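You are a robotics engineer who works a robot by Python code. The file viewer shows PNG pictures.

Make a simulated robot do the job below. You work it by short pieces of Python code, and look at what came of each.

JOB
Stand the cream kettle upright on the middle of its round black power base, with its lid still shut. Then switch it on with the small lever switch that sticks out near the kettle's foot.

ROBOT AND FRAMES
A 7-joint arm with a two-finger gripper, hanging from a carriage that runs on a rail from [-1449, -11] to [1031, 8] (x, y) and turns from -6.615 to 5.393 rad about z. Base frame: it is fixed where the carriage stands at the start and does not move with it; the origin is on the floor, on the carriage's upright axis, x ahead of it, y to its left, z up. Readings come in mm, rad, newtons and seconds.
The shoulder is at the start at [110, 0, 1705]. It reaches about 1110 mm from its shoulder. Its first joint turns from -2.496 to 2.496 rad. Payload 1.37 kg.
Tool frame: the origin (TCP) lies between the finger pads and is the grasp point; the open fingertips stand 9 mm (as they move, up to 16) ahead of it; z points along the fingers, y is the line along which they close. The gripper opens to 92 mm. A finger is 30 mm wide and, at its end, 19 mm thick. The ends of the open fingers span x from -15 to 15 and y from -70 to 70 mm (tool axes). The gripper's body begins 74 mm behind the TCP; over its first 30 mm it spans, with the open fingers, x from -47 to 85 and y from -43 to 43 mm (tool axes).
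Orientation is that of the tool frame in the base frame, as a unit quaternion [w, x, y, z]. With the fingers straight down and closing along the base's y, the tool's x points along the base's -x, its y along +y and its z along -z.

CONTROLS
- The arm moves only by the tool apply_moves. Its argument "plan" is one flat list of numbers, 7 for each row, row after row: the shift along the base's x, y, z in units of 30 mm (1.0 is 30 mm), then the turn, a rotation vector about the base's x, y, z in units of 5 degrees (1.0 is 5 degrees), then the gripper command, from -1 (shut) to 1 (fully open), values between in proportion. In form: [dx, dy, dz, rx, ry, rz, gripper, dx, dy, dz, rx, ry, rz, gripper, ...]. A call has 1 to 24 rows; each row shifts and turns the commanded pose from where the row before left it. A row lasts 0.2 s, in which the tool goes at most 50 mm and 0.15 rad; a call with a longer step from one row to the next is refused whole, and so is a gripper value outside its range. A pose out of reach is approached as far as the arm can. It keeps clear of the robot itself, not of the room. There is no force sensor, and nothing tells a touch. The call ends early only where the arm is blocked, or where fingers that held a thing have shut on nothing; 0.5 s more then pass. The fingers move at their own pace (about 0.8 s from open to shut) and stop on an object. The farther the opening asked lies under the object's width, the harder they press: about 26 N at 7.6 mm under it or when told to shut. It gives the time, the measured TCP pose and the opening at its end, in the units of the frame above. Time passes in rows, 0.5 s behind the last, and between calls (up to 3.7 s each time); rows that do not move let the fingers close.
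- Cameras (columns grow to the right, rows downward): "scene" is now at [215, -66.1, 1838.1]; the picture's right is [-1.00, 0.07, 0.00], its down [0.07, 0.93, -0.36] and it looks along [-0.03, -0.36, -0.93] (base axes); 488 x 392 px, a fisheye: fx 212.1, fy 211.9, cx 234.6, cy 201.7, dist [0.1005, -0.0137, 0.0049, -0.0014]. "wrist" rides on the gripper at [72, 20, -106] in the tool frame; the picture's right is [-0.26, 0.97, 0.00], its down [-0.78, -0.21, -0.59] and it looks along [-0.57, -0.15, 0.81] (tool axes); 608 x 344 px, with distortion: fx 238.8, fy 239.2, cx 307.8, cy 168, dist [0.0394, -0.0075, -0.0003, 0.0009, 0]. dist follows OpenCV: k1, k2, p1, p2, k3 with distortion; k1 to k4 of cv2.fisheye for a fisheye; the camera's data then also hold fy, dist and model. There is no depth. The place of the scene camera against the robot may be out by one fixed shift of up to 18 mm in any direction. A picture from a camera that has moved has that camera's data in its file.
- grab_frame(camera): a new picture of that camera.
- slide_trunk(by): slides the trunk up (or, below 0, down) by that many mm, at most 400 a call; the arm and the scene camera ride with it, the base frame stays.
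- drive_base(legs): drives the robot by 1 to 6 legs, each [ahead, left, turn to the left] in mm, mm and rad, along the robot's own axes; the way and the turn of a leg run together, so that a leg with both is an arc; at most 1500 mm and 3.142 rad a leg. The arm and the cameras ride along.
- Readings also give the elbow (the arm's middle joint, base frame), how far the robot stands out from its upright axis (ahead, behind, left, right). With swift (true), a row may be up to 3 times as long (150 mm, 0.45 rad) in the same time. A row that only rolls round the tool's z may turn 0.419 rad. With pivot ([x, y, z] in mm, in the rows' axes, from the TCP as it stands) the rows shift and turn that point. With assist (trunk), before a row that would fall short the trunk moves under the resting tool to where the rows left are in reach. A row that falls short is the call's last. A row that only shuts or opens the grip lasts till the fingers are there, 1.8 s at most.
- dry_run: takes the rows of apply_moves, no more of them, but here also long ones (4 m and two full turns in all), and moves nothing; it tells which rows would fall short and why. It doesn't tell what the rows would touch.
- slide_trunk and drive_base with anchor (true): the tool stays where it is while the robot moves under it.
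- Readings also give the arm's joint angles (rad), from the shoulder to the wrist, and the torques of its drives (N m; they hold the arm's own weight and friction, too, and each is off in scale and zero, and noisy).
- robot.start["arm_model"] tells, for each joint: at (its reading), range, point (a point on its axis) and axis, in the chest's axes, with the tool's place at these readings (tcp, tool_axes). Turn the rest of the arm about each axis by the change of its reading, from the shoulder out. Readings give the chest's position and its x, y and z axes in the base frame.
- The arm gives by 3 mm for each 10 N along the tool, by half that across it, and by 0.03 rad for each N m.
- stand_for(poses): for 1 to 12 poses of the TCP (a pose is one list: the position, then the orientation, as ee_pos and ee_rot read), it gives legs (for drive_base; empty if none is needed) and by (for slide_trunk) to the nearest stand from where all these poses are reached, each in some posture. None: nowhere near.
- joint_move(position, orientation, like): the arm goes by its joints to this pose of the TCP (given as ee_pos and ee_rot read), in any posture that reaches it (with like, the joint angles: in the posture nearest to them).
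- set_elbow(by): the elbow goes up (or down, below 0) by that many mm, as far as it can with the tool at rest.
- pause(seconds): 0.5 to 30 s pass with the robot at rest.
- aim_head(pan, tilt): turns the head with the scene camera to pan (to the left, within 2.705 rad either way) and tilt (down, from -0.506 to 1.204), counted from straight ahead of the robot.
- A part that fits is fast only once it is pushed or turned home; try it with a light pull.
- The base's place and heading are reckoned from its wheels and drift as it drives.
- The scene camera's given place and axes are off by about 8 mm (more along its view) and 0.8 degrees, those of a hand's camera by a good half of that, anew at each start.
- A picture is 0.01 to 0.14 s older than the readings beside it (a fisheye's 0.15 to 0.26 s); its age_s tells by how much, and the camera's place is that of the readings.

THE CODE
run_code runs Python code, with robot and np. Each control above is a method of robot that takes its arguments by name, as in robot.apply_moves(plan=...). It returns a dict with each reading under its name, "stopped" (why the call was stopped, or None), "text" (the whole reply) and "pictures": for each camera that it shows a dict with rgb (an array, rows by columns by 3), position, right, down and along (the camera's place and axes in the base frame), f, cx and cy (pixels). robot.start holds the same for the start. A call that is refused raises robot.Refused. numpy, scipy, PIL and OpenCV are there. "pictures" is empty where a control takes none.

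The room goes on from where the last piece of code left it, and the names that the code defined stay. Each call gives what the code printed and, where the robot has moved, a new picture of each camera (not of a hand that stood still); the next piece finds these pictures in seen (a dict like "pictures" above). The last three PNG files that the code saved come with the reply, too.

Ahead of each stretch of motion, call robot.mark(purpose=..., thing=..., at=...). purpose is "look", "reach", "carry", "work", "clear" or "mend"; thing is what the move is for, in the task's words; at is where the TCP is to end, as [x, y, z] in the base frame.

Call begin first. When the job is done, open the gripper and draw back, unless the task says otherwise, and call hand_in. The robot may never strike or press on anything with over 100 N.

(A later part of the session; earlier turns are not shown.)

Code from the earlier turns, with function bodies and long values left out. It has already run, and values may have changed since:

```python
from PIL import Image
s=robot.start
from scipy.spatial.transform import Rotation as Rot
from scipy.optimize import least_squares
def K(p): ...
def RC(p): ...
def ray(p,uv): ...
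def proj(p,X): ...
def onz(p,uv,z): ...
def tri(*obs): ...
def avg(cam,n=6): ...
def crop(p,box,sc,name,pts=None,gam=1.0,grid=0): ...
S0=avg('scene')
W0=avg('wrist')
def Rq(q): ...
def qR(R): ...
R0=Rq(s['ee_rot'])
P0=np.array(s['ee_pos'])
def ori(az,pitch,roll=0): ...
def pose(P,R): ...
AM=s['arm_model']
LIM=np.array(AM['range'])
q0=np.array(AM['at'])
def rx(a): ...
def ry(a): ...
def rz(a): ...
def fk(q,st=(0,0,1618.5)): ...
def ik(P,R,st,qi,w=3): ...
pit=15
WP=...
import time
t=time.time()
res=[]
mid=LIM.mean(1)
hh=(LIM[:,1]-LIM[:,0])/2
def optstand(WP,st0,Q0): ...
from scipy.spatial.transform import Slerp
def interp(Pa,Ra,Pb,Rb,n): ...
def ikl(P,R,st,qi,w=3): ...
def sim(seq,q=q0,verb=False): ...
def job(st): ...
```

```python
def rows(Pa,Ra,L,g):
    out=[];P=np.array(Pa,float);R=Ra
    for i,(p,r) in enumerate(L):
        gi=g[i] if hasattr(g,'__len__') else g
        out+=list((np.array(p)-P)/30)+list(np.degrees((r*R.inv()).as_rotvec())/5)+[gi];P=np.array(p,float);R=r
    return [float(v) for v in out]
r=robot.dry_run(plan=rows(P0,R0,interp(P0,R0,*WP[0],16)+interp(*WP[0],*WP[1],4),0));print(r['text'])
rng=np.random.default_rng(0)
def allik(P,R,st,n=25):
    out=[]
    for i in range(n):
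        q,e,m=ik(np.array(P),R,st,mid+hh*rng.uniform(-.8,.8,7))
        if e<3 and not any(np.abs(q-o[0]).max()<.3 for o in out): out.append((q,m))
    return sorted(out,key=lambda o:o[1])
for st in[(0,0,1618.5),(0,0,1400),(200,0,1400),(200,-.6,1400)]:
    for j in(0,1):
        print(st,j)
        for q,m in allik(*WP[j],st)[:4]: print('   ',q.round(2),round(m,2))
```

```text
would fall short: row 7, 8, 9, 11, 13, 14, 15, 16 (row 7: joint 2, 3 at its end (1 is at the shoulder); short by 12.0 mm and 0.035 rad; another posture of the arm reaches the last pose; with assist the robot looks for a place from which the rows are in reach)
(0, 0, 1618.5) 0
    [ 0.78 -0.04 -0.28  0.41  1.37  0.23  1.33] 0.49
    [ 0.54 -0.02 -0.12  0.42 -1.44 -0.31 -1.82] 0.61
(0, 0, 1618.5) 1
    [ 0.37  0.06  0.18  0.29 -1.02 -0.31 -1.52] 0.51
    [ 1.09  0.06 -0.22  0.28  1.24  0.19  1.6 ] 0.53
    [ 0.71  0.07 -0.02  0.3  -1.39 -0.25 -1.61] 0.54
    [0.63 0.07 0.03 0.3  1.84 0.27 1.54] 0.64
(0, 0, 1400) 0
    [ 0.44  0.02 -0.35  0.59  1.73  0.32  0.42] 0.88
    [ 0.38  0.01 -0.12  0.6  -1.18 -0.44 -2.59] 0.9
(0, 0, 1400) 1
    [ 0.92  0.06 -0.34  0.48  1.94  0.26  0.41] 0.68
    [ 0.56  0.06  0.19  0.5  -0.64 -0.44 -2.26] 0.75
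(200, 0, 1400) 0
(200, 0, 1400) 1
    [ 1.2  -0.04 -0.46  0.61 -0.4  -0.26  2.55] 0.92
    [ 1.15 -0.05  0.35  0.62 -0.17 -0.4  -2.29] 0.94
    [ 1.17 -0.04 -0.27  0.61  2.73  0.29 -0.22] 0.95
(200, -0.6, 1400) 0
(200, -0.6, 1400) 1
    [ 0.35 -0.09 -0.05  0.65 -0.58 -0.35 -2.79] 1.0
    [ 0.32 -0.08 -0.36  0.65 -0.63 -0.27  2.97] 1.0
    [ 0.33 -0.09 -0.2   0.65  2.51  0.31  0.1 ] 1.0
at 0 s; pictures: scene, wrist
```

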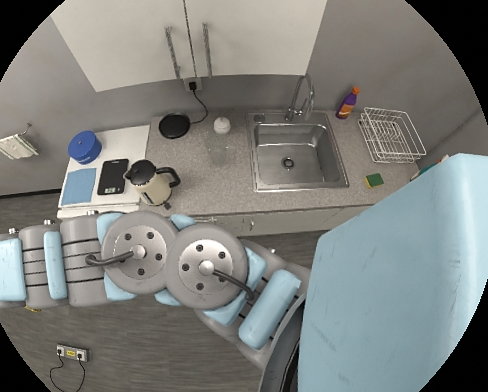

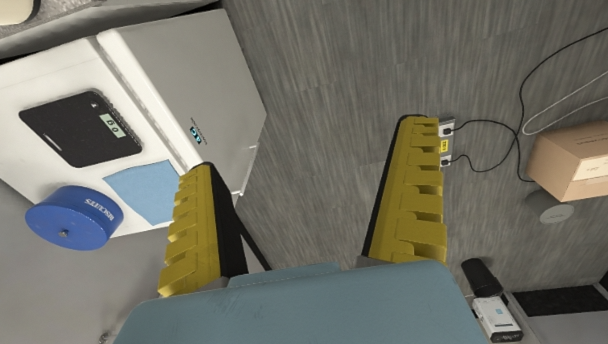

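```python
PRE=(np.array([438,-405,1085.]),ori(276,15))
qp,e,m=ik(*PRE,(0,0,1618.5),np.array([0.78,-0.04,-0.28,0.41,1.37,0.23,1.33]));print(qp.round(2),e,m)
for t in np.linspace(0,1,11):
    p,R,P=fk(q0*(1-t)+qp*t);print(round(t,1),p.round(),R[:,2].round(2),'to kettle axis',np.hypot(p[0]-568,p[1]+514).round(),P[12].round())
for bx,hd,cz in[(150,-1.2,1618.5),(200,-1.0,1618.5),(250,-1.3,1618.5),(100,-1.2,1560),(0,-1.1,1500),(0,-1.1,1400),(300,0,1450)]:
    st=(bx,hd,cz)
    for n,bp in(('drive,turn',[(bx*t,0,1618.5) for t in(.25,.5,.75,1)]+[(bx,hd*t,1618.5) for t in(.25,.5,.75,1)]+[st]),):
        E,M=sim([(*PRE,b) for b in bp]+job(st),qp);print(st,n,'\n',E.round(0),'\n',M.round(2))
```

```text
[ 0.78 -0.03 -0.28  0.41  1.38  0.22  1.3 ] 0.0054387968712688774 0.4992155587402744
0.0 [ 798.  -35. 1296.] [-0.  0. -1.] to kettle axis 531.0 [ 798.  -35. 1509.]
0.1 [ 858.   30. 1282.] [ 0.23  0.28 -0.93] to kettle axis 617.0 [ 808.  -30. 1480.]
0.2 [ 911.   65. 1296.] [ 0.47  0.48 -0.74] to kettle axis 673.0 [ 812.  -37. 1454.]
0.3 [ 953.   58. 1323.] [ 0.69  0.54 -0.49] to kettle axis 689.0 [ 806.  -57. 1428.]
0.4 [ 975.    7. 1346.] [ 0.87  0.44 -0.23] to kettle axis 661.0 [ 790.  -86. 1396.]
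0.5 [ 969.  -77. 1351.] [ 0.98  0.2  -0.03] to kettle axis 593.0 [ 761. -120. 1358.]
0.6 [ 928. -179. 1330.] [ 0.99 -0.12  0.07] to kettle axis 492.0 [ 717. -154. 1315.]
0.7 [ 848. -278. 1284.] [ 0.89 -0.45  0.08] to kettle axis 367.0 [ 658. -183. 1267.]
0.8 [ 734. -356. 1221.] [ 0.69 -0.72  0.01] to kettle axis 229.0 [ 587. -202. 1219.]
0.9 [ 593. -400. 1150.] [ 0.41 -0.9  -0.12] to kettle axis 117.0 [ 505. -208. 1176.]
1.0 [ 438. -405. 1085.] [ 0.1  -0.96 -0.26] to kettle axis 170.0 [ 416. -200. 1140.]
(150, -1.2, 1618.5) drive,turn 
 [ 0.  0.  0.  0.  0.  0.  0.  1.  0.  0.  0.  0.  0.  0.  0.  1.  0. 47. 52. 58. 63. 56. 55. 61.] 
 [0.56 0.61 0.66 0.71 0.71 0.91 1.   1.   1.   0.89 0.84 0.8  0.82 0.86 0.9  1.   0.8  1.   1.   1.   1.   1.   1.   1.  ]
(200, -1.0, 1618.5) drive,turn 
 [ 0.  0.  0.  0.  0.  0.  0.  0.  0.  0.  0.  0.  0.  0.  0.  0.  0. 14. 20. 25. 31. 23. 21. 26.] 
 [0.57 0.64 0.71 0.75 0.76 0.76 0.77 0.94 0.92 0.73 0.72 0.71 0.71 0.72 0.73 0.64 0.61 0.71 0.72 0.73 0.73 0.7  0.65 0.62]
(250, -1.3, 1618.5) drive,turn 
 [ 0.  0.  0.  0.  0.  0.  0.  0.  0.  0.  0.  0.  0.  0.  0.  0.  0.  2.  7. 13. 19. 10.  7. 11.] 
 [0.59 0.68 0.74 0.8  0.8  0.8  0.79 0.93 0.91 0.72 0.72 0.72 0.72 0.73 0.74 0.66 0.62 0.71 0.73 0.73 0.74 0.71 0.66 0.61]
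(100, -1.2, 1560) drive,turn 
 [ 0.  0.  0.  0.  0.  0.  0.  0.  0.  0.  0.  0.  0.  0.  0.  0.  0. 23. 28. 33. 37. 30. 29. 34.] 
 [0.54 0.57 0.61 0.64 0.65 0.65 0.62 0.65 0.75 0.66 0.6  0.54 0.6  0.65 0.67 0.54 0.56 0.67 0.67 0.68 0.68 0.65 0.62 0.7 ]
(0, -1.1, 1500) drive,turn 
 [ 0.  0.  0.  0.  0.  0.  0.  0.  0.  0.  0.  0.  0.  0.  0.  0.  0. 42. 46. 50. 53. 47. 46. 52.] 
 [0.5  0.5  0.5  0.5  0.52 0.58 0.62 0.65 0.79 0.69 0.62 0.57 0.6  0.62 0.63 0.54 0.58 0.63 0.63 0.64 0.65 0.62 0.67 0.74]
(0, -1.1, 1400) drive,turn 
 [ 0.  0.  0.  0.  0.  0.  0.  0.  0.  0.  0.  0.  0.  0.  0.  0.  0. 20. 23. 25. 28. 20. 17. 19.] 
 [0.5  0.5  0.5  0.5  0.52 0.58 0.62 0.65 0.81 0.75 0.7  0.64 0.67 0.69 0.71 0.59 0.62 0.69 0.68 0.66 0.65 0.65 0.71 0.78]
(300, 0, 1450) drive,turn 
 [ 0.  0.  0.  0.  0.  0.  0.  0. 43. 24. 19. 18. 24. 17. 16.  0.  0.  0.  0.  0.  0.  0.  0.  0.] 
 [0.61 0.71 0.77 0.83 0.83 0.82 0.82 0.82 1.   1.   1.   1.   1.   1.   1.   0.95 0.77 0.65 0.63 0.6  0.59 0.75 0.76 0.71]
at 0 s; pictures: none, as the robot has not moved
```

```python
pit=22
G=np.array([451,-529,1040.]);RG=ori(276,pit);aG=RG.apply([0,0,1])
PRE=(G-aG*125,RG);print(PRE[0])
WP=[PRE,(G,RG),(G+[0,0,60],RG),((404,-878,1100),ori(241,pit)),((404,-878,1060),ori(241,pit)),((514,-825,950),ori(266,40))]
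qp,e,m=ik(*PRE,(0,0,1618.5),qp);print(qp.round(2),e,m)
for bx,hd,cz in[(330,-1.3,1618.5),(330,-1.2,1560),(300,-1.0,1540),(350,-.8,1540),(380,-1.0,1580),(280,-.8,1500)]:
    st=(bx,hd,cz)
    bp=[(bx*t,0,1618.5) for t in(.25,.5,.75,1)]+[(bx,hd*t,1618.5) for t in(.25,.5,.75,1)]+[st]
    E,M=sim([(*PRE,b) for b in bp]+job(st),qp)
    sh=fk(qp,st)[2][0];w=np.array(WP[4][0])-213*WP[4][1].apply([0,0,1])
    print(st,E.max().round(1),'ext',np.linalg.norm(w-sh).round(),M.round(2))
path=[]
for t in np.linspace(0,1,25)[1:]:
    u=t
    p,R,_=fk(q0*(1-u)+qp*u)
    p=p+np.array([-110,50,0])*np.sin(np.pi*u**1.6)
    path.append((p,Rot.from_matrix(R)))
for p,R in path[1::2]: print(p.round(),np.hypot(p[0]-568,p[1]+514).round())
pl=rows(P0,R0,path,0);A=np.array(pl).reshape(-1,7);print(np.linalg.norm(A[:,:3],axis=1).max()*30,np.radians(np.linalg.norm(A[:,3:6],axis=1).max()*5))
print(robot.dry_run(plan=pl)['text'])
```

```text
[ 438.88536206 -413.73691945 1086.82582418]
[ 0.81 -0.03 -0.32  0.43  1.64  0.23  0.96] 0.013866911080318347 0.5740946553275514
(330, -1.3, 1618.5) 0.3 ext 780.0 [0.69 0.8  0.92 0.99 0.95 0.91 0.92 0.91 0.91 0.86 0.83 0.85 0.88 0.9  0.93 0.9  0.82 0.71 0.68 0.65 0.61 0.65 0.66 0.66]
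(330, -1.2, 1560) 13.0 ext 746.0 [0.69 0.8  0.92 0.99 0.96 0.92 0.91 0.92 1.   0.99 0.93 0.94 0.96 0.99 1.   0.93 0.82 0.74 0.72 0.7  0.68 0.7  0.72 0.72]
(300, -1.0, 1540) 23.0 ext 745.0 [0.67 0.78 0.89 0.97 0.94 0.9  0.9  0.91 1.   1.   0.95 0.96 0.98 0.99 1.   0.91 0.8  0.72 0.71 0.69 0.68 0.7  0.71 0.71]
(350, -0.8, 1540) 27.2 ext 747.0 [0.69 0.82 0.94 0.99 0.97 0.96 0.94 0.91 1.   1.   1.   1.   1.   1.   1.   1.   0.85 0.74 0.72 0.7  0.69 0.71 0.72 0.72]
(380, -1.0, 1580) 11.6 ext 757.0 [0.71 0.84 0.96 1.   0.98 0.97 0.95 0.92 1.   1.   0.98 0.97 1.   1.   1.   1.   0.88 0.75 0.73 0.7  0.68 0.71 0.72 0.71]
(280, -0.8, 1500) 44.9 ext 737.0 [0.67 0.77 0.87 0.95 0.93 0.9  0.89 0.9  1.   1.   1.   1.   1.   1.   1.   0.9  0.78 0.72 0.71 0.69 0.68 0.7  0.71 0.72]
[ 843.   32. 1287.] 611.0
[ 877.   80. 1303.] 670.0
[ 899.   99. 1336.] 697.0
[ 908.   85. 1372.] 688.0
[ 900.   37. 1399.] 644.0
[ 873.  -36. 1409.] 567.0
[ 826. -124. 1395.] 468.0
[ 762. -215. 1357.] 356.0
[ 685. -297. 1300.] 246.0
[ 601. -361. 1231.] 157.0
[ 518. -401. 1157.] 124.0
[ 439. -414. 1087.] 163.0
63.75283299137124 0.19280550057121365
every row is in reach
at 0 s; pictures: scene, wrist
```

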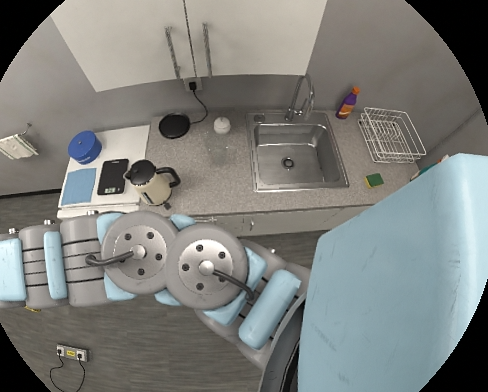

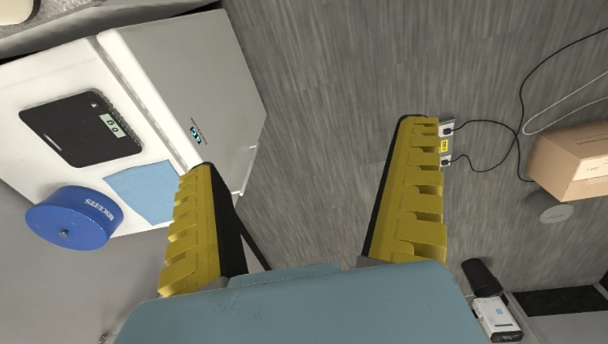

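```python
pit=15
RG=ori(276,pit);aG=RG.apply([0,0,1]);PRE=(G-aG*135+[0,0,15],RG);print(PRE[0])
qp,e,m=ik(*PRE,(0,0,1618.5),qp);print(qp.round(2))
N=10
def f(v):
    Q=np.vstack([q0,v.reshape(-1,7),qp]);F=[fk(q) for q in Q]
    P=np.array([a[0] for a in F]);R=np.array([a[1] for a in F])
    d=np.hypot(P[:,0]-568,P[:,1]+514)
    cl=np.maximum(0,190-d)[1:-1]
    return np.r_[np.diff(P,axis=0).ravel(),200*np.diff(R,axis=0).ravel(),2*np.diff(P,2,axis=0).ravel(),60*(((Q[1:-1]-mid)/hh)**7).ravel(),40*(np.diff(Q,axis=0)*[1,3,2,4,1,3,1]).ravel(),3*cl]
r=least_squares(f,np.array([q0*(1-t)+qp*t for t in np.linspace(0,1,N+1)[1:-1]]).ravel(),max_nfev=60)
Q=np.vstack([q0,r.x.reshape(-1,7),qp]);print(Q.round(2))
from scipy.interpolate import CubicSpline
cs=CubicSpline(np.linspace(0,1,N+1),Q)
def ease(n,k=2):
    v=np.ones(n)
    for i in range(k): v[i]=v[-1-i]=(i+1)/(k+1)
    return np.cumsum(v)/v.sum()
path=[(fk(cs(t))[0],Rot.from_matrix(fk(cs(t))[1])) for t in ease(22)]
for p,R in path: print(p.round(),R.apply([0,0,1]).round(2),np.hypot(p[0]-568,p[1]+514).round())
gop=lambda mm: mm/46-1
gs=list(np.interp(np.arange(22),[0,12],[1,gop(40)]))
pl=rows(P0,R0,path,gs);A=np.array(pl).reshape(-1,7);print(np.linalg.norm(A[:,:3],axis=1).max()*30,np.radians(np.linalg.norm(A[:,3:6],axis=1).max()*5))
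print(robot.dry_run(plan=pl)['text'])
```

```text
[ 437.3694898  -399.31435822 1089.94057109]
[ 0.76 -0.04 -0.29  0.42  1.39  0.23  1.28]
[[ 0.63  0.61 -0.4  -0.04  0.18 -0.53  0.15]
 [ 0.99  0.42 -0.53  0.13 -0.01 -0.59  0.31]
 [ 0.95  0.23 -0.52  0.32 -0.22 -0.63  0.23]
 [ 0.87  0.13 -0.43  0.43  0.   -0.59  0.32]
 [ 0.87  0.04 -0.36  0.48  0.31 -0.51  0.49]
 [ 0.87 -0.02 -0.3   0.48  0.58 -0.38  0.64]
 [ 0.84 -0.07 -0.25  0.48  0.81 -0.24  0.78]
 [ 0.75 -0.09 -0.22  0.46  1.   -0.09  0.92]
 [ 0.68 -0.09 -0.22  0.45  1.11  0.04  1.1 ]
 [ 0.68 -0.07 -0.25  0.43  1.23  0.14  1.22]
 [ 0.76 -0.04 -0.29  0.42  1.39  0.23  1.28]]
[ 790.  -55. 1281.] [ 0.    0.04 -1.  ] 510.0
[ 782.  -70. 1265.] [ 0.04  0.13 -0.99] 493.0
[ 789.  -73. 1265.] [ 0.17  0.25 -0.95] 494.0
[ 790.  -87. 1263.] [ 0.32  0.34 -0.89] 481.0
[ 772. -109. 1237.] [ 0.44  0.38 -0.82] 453.0
[ 756. -127. 1219.] [ 0.57  0.38 -0.73] 430.0
[ 744. -144. 1213.] [ 0.7   0.35 -0.62] 410.0
[ 728. -160. 1204.] [ 0.81  0.29 -0.51] 388.0
[ 708. -177. 1193.] [ 0.89  0.21 -0.42] 365.0
[ 687. -193. 1183.] [ 0.94  0.1  -0.32] 342.0
[ 666. -209. 1174.] [ 0.97 -0.02 -0.23] 320.0
[ 643. -226. 1166.] [ 0.98 -0.15 -0.16] 298.0
[ 620. -242. 1158.] [ 0.95 -0.29 -0.1 ] 277.0
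[ 596. -259. 1150.] [ 0.9  -0.43 -0.06] 257.0
[ 573. -276. 1141.] [ 0.83 -0.56 -0.04] 238.0
[ 549. -294. 1133.] [ 0.74 -0.68 -0.04] 221.0
[ 525. -312. 1125.] [ 0.63 -0.78 -0.05] 206.0
[ 502. -332. 1116.] [ 0.5  -0.86 -0.08] 194.0
[ 480. -353. 1107.] [ 0.37 -0.92 -0.12] 184.0
[ 458. -375. 1098.] [ 0.23 -0.95 -0.19] 177.0
[ 444. -391. 1093.] [ 0.14 -0.96 -0.23] 175.0
[ 437. -399. 1090.] [ 0.1  -0.96 -0.26] 174.0
38.07684043304861 0.22769454212404486
every row is in reach
at 0 s; pictures: scene, wrist
```

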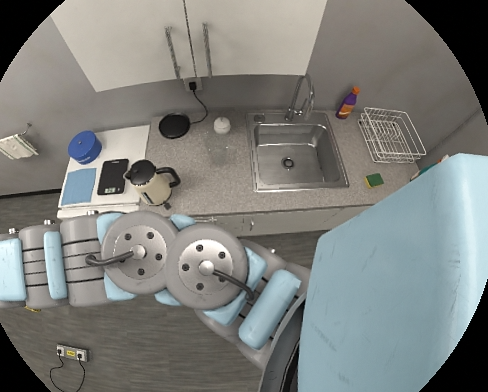

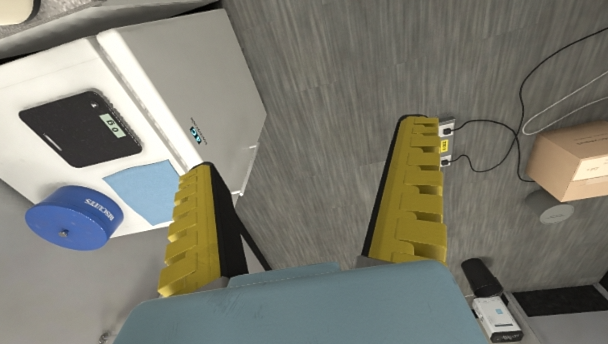

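```python
ts=np.linspace(0,1,300);F=[fk(cs(t)) for t in ts]
PP=np.array([a[0] for a in F]);RR=Rot.from_matrix(np.array([a[1] for a in F]))
ds=np.maximum((RR[1:]*RR[:-1].inv()).magnitude()/.14,np.linalg.norm(np.diff(PP,axis=0),axis=1)/40);sa=np.r_[0,np.cumsum(ds)];print(sa[-1])
u=sa/sa[-1]
# smooth positions: quartic through both ends
B=np.c_[u*(1-u),u*u*(1-u),u**3*(1-u)];lin=np.outer(1-u,P0)+np.outer(u,PRE[0])
PS_=lin+B@np.linalg.lstsq(B,PP-lin,rcond=None)[0]
sl=Slerp(u,RR)
at=lambda v:(np.array([np.interp(v,u,PS_[:,k]) for k in range(3)]),sl(min(v,1)))
um=u[np.argmin(abs(PS_[:,0]-520))]
p1=[at(v*um) for v in ease(22,1)];p2=[at(um+v*(1-um)) for v in ease(6,1)];p2[-1]=PRE
gs=list(np.interp(np.arange(22),[0,14],[1,gop(40)]))
pl=rows(P0,R0,p1,gs);A=np.array(pl).reshape(-1,7);mr=np.radians(np.linalg.norm(A[:,3:6],axis=1).max()*5);print(np.linalg.norm(A[:,:3],axis=1).max()*30,mr)
print([p.round().tolist() for p,R in p1+p2])
tx=robot.dry_run(plan=pl)['text'];print(tx)
if tx.startswith('every') and mr<.15:
    robot.mark(purpose='reach',thing='cream kettle',at=[float(v) for v in G])
    r=robot.apply_moves(plan=pl);print(r['text']);CP,CR=p1[-1]
    W1=avg('wrist');S1=avg('scene');crop(W1,(0,0,608,344),2,'a.png',grid=20)
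```

```text
30.73093562549496
25.055621045480308 0.1664422746832371
[[797.0, -41.0, 1291.0], [795.0, -56.0, 1278.0], [791.0, -71.0, 1267.0], [786.0, -85.0, 1256.0], [779.0, -98.0, 1246.0], [770.0, -112.0, 1236.0], [761.0, -125.0, 1227.0], [750.0, -138.0, 1218.0], [737.0, -150.0, 1210.0], [724.0, -163.0, 1202.0], [710.0, -175.0, 1194.0], [694.0, -188.0, 1187.0], [678.0, -200.0, 1180.0], [661.0, -213.0, 1173.0], [643.0, -226.0, 1166.0], [625.0, -239.0, 1159.0], [606.0, -252.0, 1152.0], [587.0, -265.0, 1146.0], [568.0, -280.0, 1139.0], [549.0, -294.0, 1133.0], [530.0, -309.0, 1126.0], [520.0, -317.0, 1123.0], [511.0, -324.0, 1120.0], [494.0, -340.0, 1113.0], [477.0, -356.0, 1107.0], [460.0, -373.0, 1100.0], [445.0, -390.0, 1093.0], [437.0, -399.0, 1090.0]]
every row is in reach
at 0 s; pictures: scene, wrist
```

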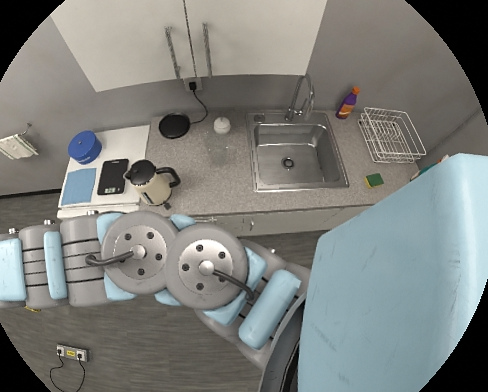

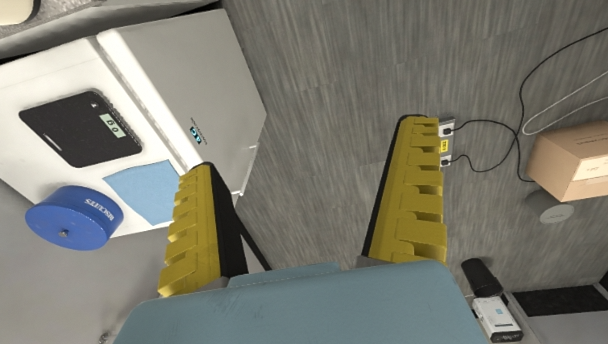

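```python
p1=[at(v*um) for v in ease(24,0)]
gs=list(np.interp(np.arange(24),[0,14],[1,gop(40)]))
pl=rows(P0,R0,p1,gs);A=np.array(pl).reshape(-1,7);mr=np.radians(np.linalg.norm(A[:,3:6],axis=1).max()*5);print(mr)
tx=robot.dry_run(plan=pl)['text'];print(tx)
if tx.startswith('every') and mr<.15:
    robot.mark(purpose='reach',thing='cream kettle',at=[float(v) for v in G])
    r=robot.apply_moves(plan=pl);print(r['text']);CP,CR=p1[-1]
    W1=avg('wrist');S1=avg('scene');crop(W1,(0,0,608,344),2,'a.png',grid=20)
```

```text
0.14563709435079233
every row is in reach
t: 7.6
ee_pos: [521.1, -315.0, 1123.0]
ee_rot: [0.443, 0.708, -0.158, 0.526]
opening: 40.4
joint angles: [1.21, -0.161, -0.529, 0.415, 1.3, -0.176, 0.25]
joint torques: [0.52, 7.3, -5.35, 2.88, 0.98, -1.14, -0.1]
elbow: [301.2, 82.8, 1223.2]
joints allow a turn about the tool's z of: [2.793, -3.142]
trunk travel left (down, up): [-536.0, 45.0]
robot x, y, heading: [0.5, -0.2, -0.0]
stands out: [560.0, 140.0, 214.0, 352.0]
chest position: [0.3, 0.2, 1618.4]
chest axes: [[1.0, 0.0, 0.0], [0.0, 1.0, 0.0001], [0.0, -0.0001, 1.0]]
head pan, tilt: [-1.646, 1.201]
at 8 s; pictures: scene, wrist, a.png
```

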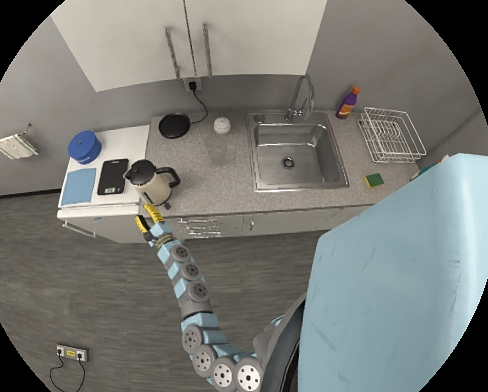

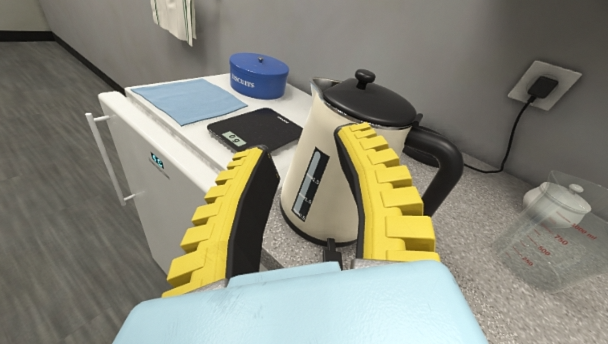

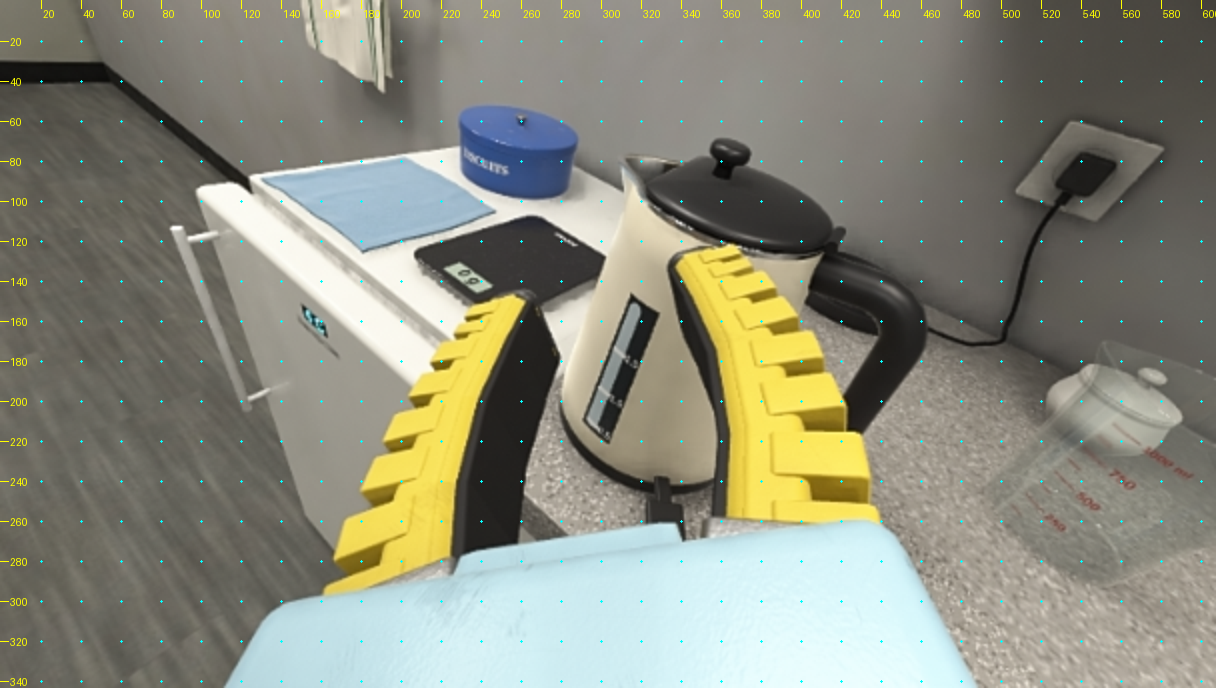

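```python
T1=(np.array(r['ee_pos']),Rq(r['ee_rot']))
def intool(p,T,uv,x):
    o=T[1].inv().apply(p['position']-T[0]);d=T[1].inv().apply(ray(p,uv));return (o+d*((x-o[0])/d[:,0])[:,None]).round(1)
crop(W1,(150,100,470,310),4,'a.png',grid=10,gam=.55)
crop(W1,(270,55,480,270),5,'b.png',grid=10,gam=.6)
crop(S1,(120,150,200,260),10,'c.png',grid=10,gam=.8)
print(intool(W1,T1,[(262,146),(257,158),(243,190),(232,220),(227,250),(226,277)],15))
print(intool(W1,T1,[(279,176),(270,205),(261,235),(259,268)],-15))
print(intool(W1,T1,[(238,152),(227,162),(214,178),(204,196),(191,219),(180,244),(166,277)],13))
print(intool(W1,T1,[(334,130),(338,142),(350,170),(358,200),(360,230),(358,257)],15))
print(intool(W1,T1,[(367,122),(380,136),(395,156),(407,166),(419,190),(430,216),(437,252)],13))
print('open');print(intool(W0,(P0,R0),[(211,164),(213,200),(219,275)],15));print(intool(W0,(P0,R0),[(180,176),(173,215),(165,258),(158,290)],13))
for a,b in[((135,170),(364.5,74)),((123,175.5),(311,77)),((79.3,142),(260,59)),((109.5,189.7),(233.5,137)),((192,85),(543,85))]: print(tri((S0,a),(W1,b)))
print(tri((W0,(62.7,232.5)),(W1,(260,59))),tri((W0,(112,125.5)),(W1,(233.5,137))))
```

```text
[[ 15.  -22.8   7.1]
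 [ 15.  -23.6  -4.4]
 [ 15.  -25.6 -28.3]
 [ 15.  -26.  -44.9]
 [ 15.  -24.  -58.1]
 [ 15.  -21.4 -67.5]]
[[-15.  -24.7  18.1]
 [-15.  -27.4  -7.8]
 [-15.  -29.3 -28.3]
 [-15.  -27.1 -46.3]]
[[ 13.  -38.9  10.6]
 [ 13.  -43.2   2.2]
 [ 13.  -46.5 -10.8]
 [ 13.  -46.9 -23.9]
 [ 13.  -47.4 -37.6]
 [ 13.  -46.4 -49.9]
 [ 13.  -45.1 -62.7]]
[[ 15.   17.1   5.6]
 [ 15.   18.   -7.1]
 [ 15.   20.4 -30.1]
 [ 15.   20.7 -47. ]
 [ 15.   19.2 -59.2]
 [ 15.   17.2 -67.7]]
[[ 13.   34.5   9.3]
 [ 13.   37.3  -7.1]
 [ 13.   39.  -24.6]
 [ 13.   41.2 -32.3]
 [ 13.   40.7 -45.6]
 [ 13.   39.7 -56.7]
 [ 13.   36.9 -68.2]]
open
[[ 15.  -48.1  -5.6]
 [ 15.  -36.4 -35.4]
 [ 15.  -22.3 -69.6]]
[[ 13.  -66.6  -6.9]
 [ 13.  -55.1 -37.1]
 [ 13.  -47.  -58.5]
 [ 13.  -43.  -69.7]]
(array([ 589.1, -513.2, 1122.5]), [0.3, 0.9])
(array([ 661.5, -511.8, 1090.7]), [0.1, 0.3])
(array([1136.5, -891.9,  919.6]), [1.3, 2.2])
(array([ 894. , -577.8,  833.3]), [1.1, 2.4])
(array([  367.2, -1020.2,  1109.5]), [0.0, 0.1])
(array([1085.6, -831.9,  945.6]), [0.9, 0.5]) (array([ 858.9, -541. ,  867.4]), [0.2, 0.1])
at 8 s; pictures: a.png, b.png, c.png
```

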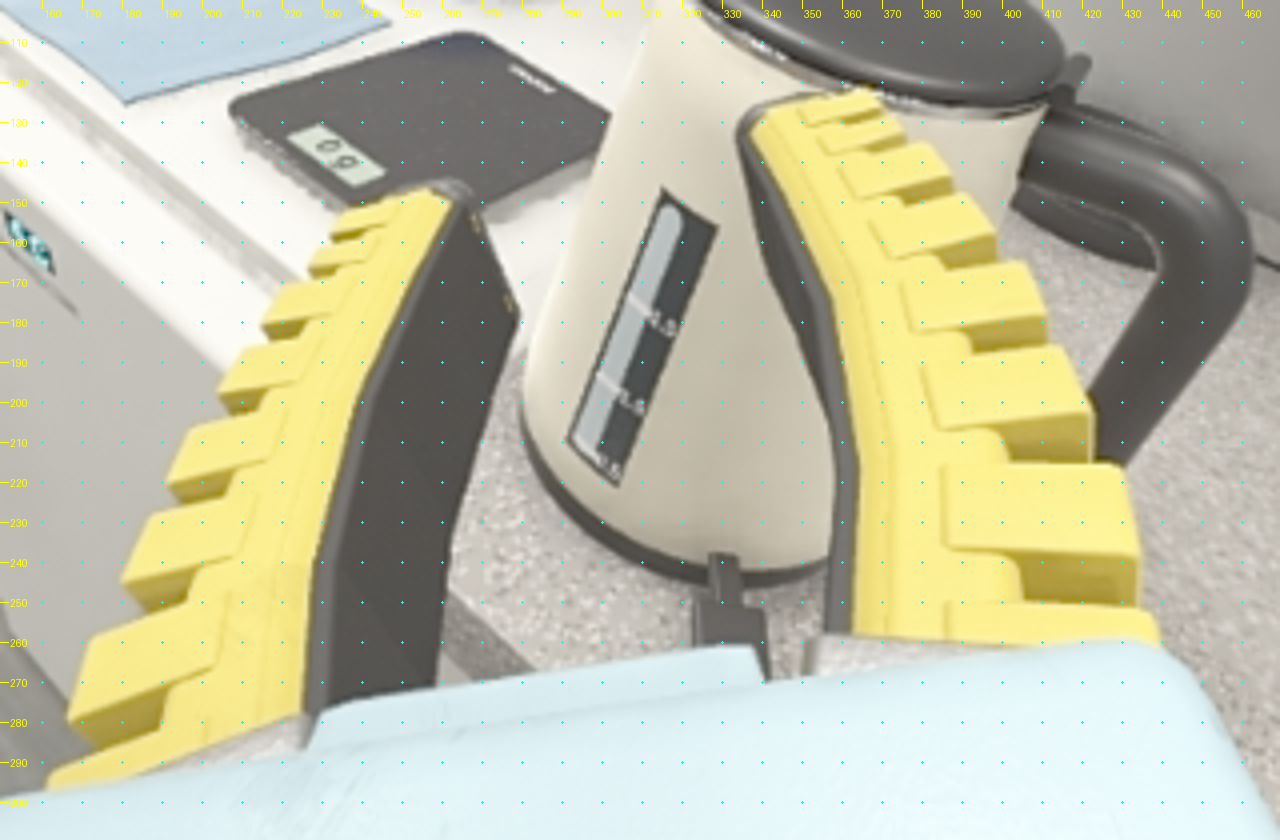

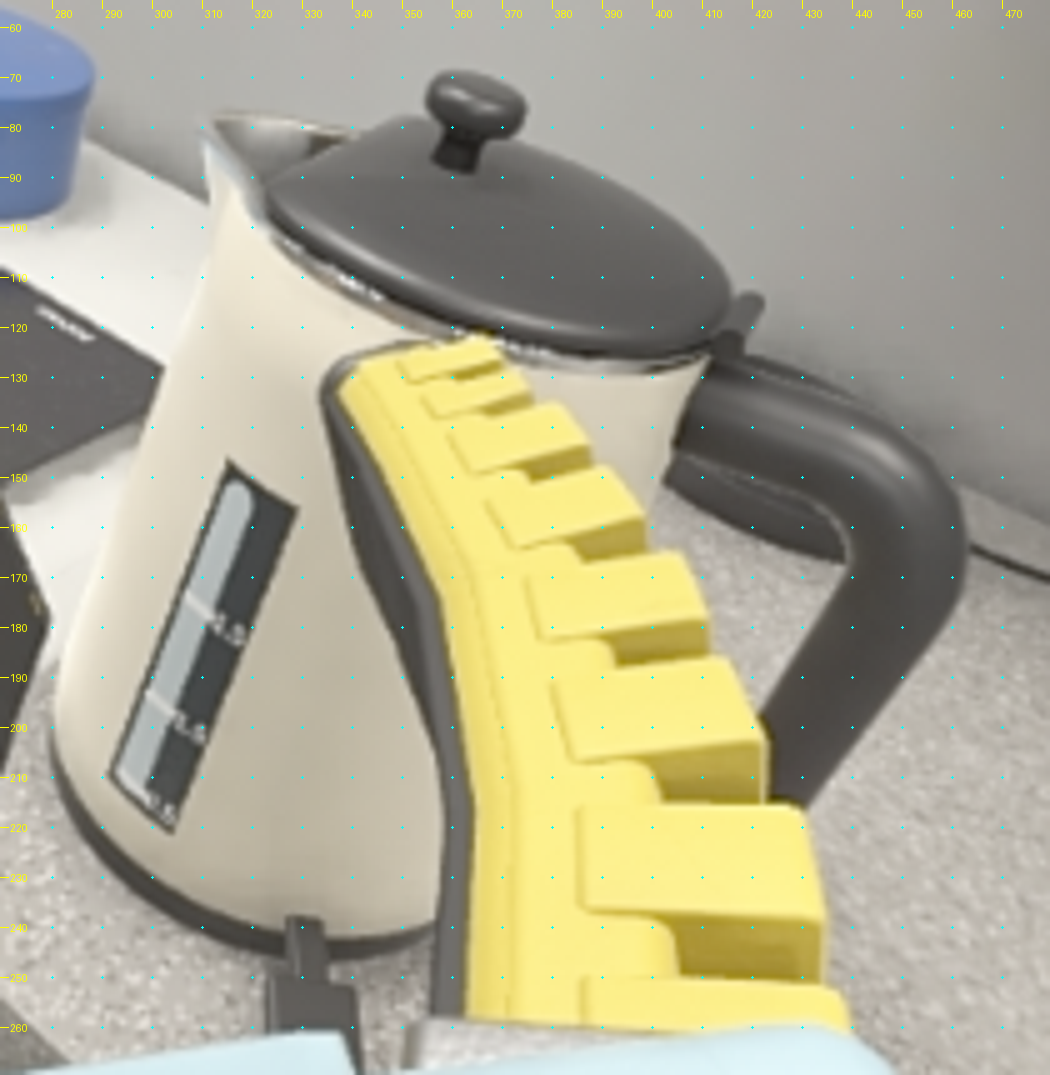

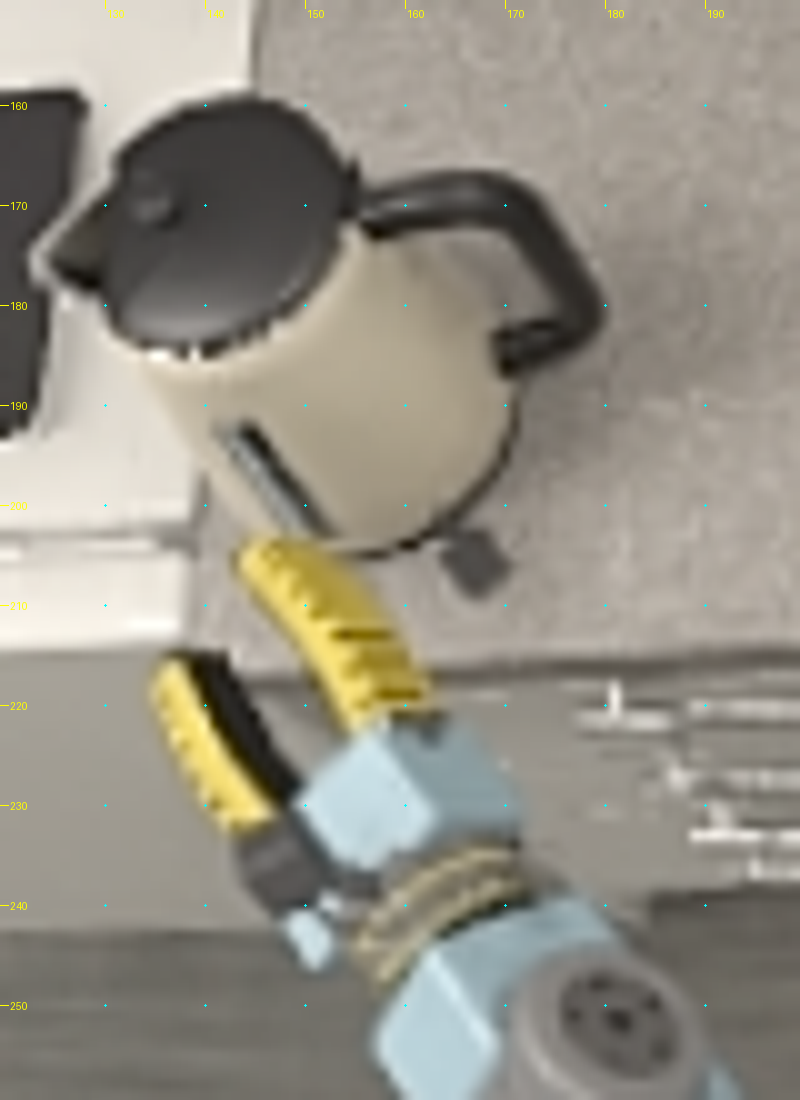

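```python
pit=6;G=np.array([451,-529,1028.]);RG=ori(276,pit);aG=RG.apply([0,0,1]);PRE=(G-aG*115+[0,0,12],RG);print(PRE[0])
def bez(pts,t):
    pts=[np.array(p,float) for p in pts]
    while len(pts)>1: pts=[a*(1-t)+b*t for a,b in zip(pts[:-1],pts[1:])]
    return pts[0]
def curve(pts,Ra,Rb,n,k=1):
    sl=Slerp([0,1],Rot.concatenate([Ra,Rb]));return [(bez(pts,t),sl(min(t,1))) for t in ease(n,k)]
def go(path,g,**kw):
    global CP,CR,r,T
    pl=rows(CP,CR,path,g)
    tx=robot.dry_run(plan=pl)['text']
    if not tx.startswith('every'): print('NOT MOVED',tx);return False
    r=robot.apply_moves(plan=pl,**kw);print(r['text']);CP,CR=path[-1]
    T=(np.array(r['ee_pos']),Rq(r['ee_rot']));print('err',(T[0]-CP).round(1),np.degrees((T[1]*CR.inv()).as_rotvec()).round(2));return True
p2=curve([CP,(460,-350,1085),PRE[0]],CR,RG,8)
WP=[PRE,(G,RG),(G+[0,0,60],RG),((440,-660,1090),ori(262,pit))]
E,M=sim([(p,R,(0,0,1618.5)) for p,R in p2]+[(*PRE,(b,0,1618.5)) for b in(100,200,300)]+job((300,0,1618.5)),np.array(r['joint angles']));print(E.round(),M.round(2))
go(p2,gop(40))
W2=avg('wrist');T2=T;S2=avg('scene');crop(W2,(0,0,608,344),2,'a.png',grid=20,gam=.7)
```

```text
[ 439.04507778 -415.25651296 1052.02077328]
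[0. 0. 0. 0. 0. 0. 0. 0. 0. 0. 0. 0. 0. 0. 0. 0. 0. 0. 0. 0.] [0.78 0.78 0.78 0.79 0.79 0.8  0.8  0.8  0.75 0.77 0.8  0.76 0.74 0.72 0.71 0.72 0.74 0.69 0.6  0.56]
t: 9.8
ee_pos: [439.3, -414.3, 1052.2]
ee_rot: [0.449, 0.55, -0.498, 0.498]
opening: 40.4
joint angles: [2.054, -0.223, -0.51, 0.26, 1.799, -0.248, -0.113]
joint torques: [0.43, 1.55, -8.61, 1.36, 0.1, -1.23, -0.13]
elbow: [379.7, 0.7, 1231.4]
joints allow a turn about the tool's z of: [3.665, -3.142]
trunk travel left (down, up): [-536.0, 45.0]
robot x, y, heading: [0.5, -0.2, -0.0]
stands out: [480.0, 140.0, 182.0, 436.0]
chest position: [0.4, 0.2, 1618.4]
chest axes: [[1.0, 0.0, 0.0001], [0.0, 1.0, 0.0], [-0.0001, 0.0, 1.0]]
head pan, tilt: [-1.646, 1.201]
err [0.3 1.  0.2] [-0.2  -0.14 -0.21]
at 10 s; pictures: scene, wrist, a.png
```

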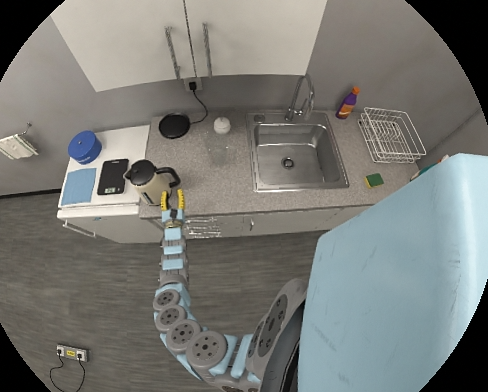

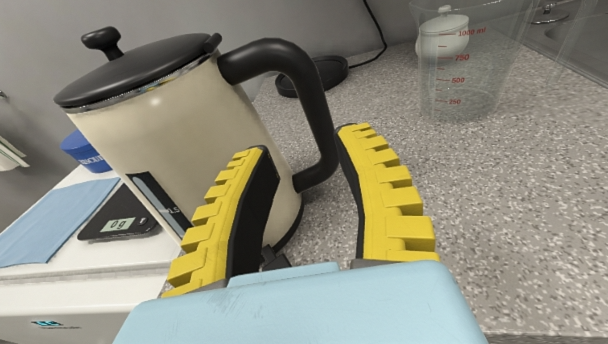

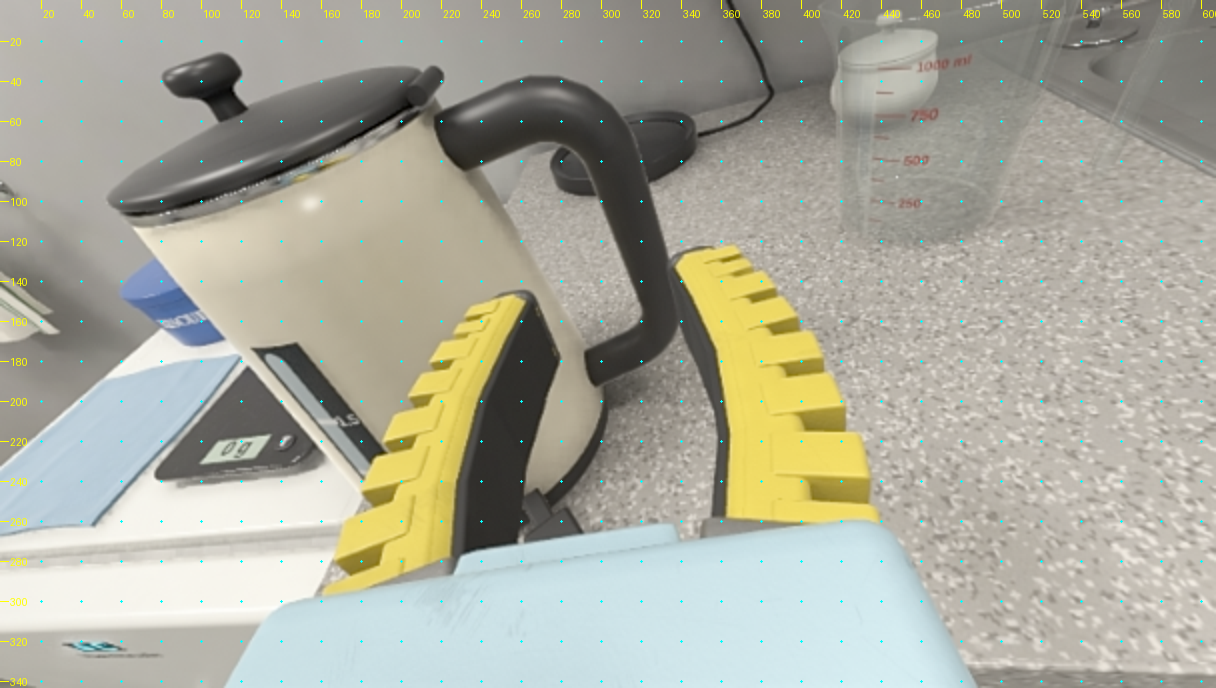

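```python
crop(W2,(190,20,400,280),5,'a.png',grid=10,gam=.6)
crop(W2,(0,15,240,275),5,'b.png',grid=10,gam=.7)
crop(W2,(400,0,608,140),5,'c1.png',grid=10,gam=.7);crop(W1,(470,150,608,300),5,'c2.png',grid=10,gam=.7)
def side(names,out):
    I=[Image.open(n) for n in names];o=Image.new('RGB',(sum(i.width for i in I),max(i.height for i in I)));x=0
    for i in I:o.paste(i,(x,0));x+=i.width
    import os
    for n in names: os.remove(n)
    o.save(out)
side(['c1.png','c2.png'],'c.png')
```

```text
at 10 s; pictures: a.png, b.png, c.png
```

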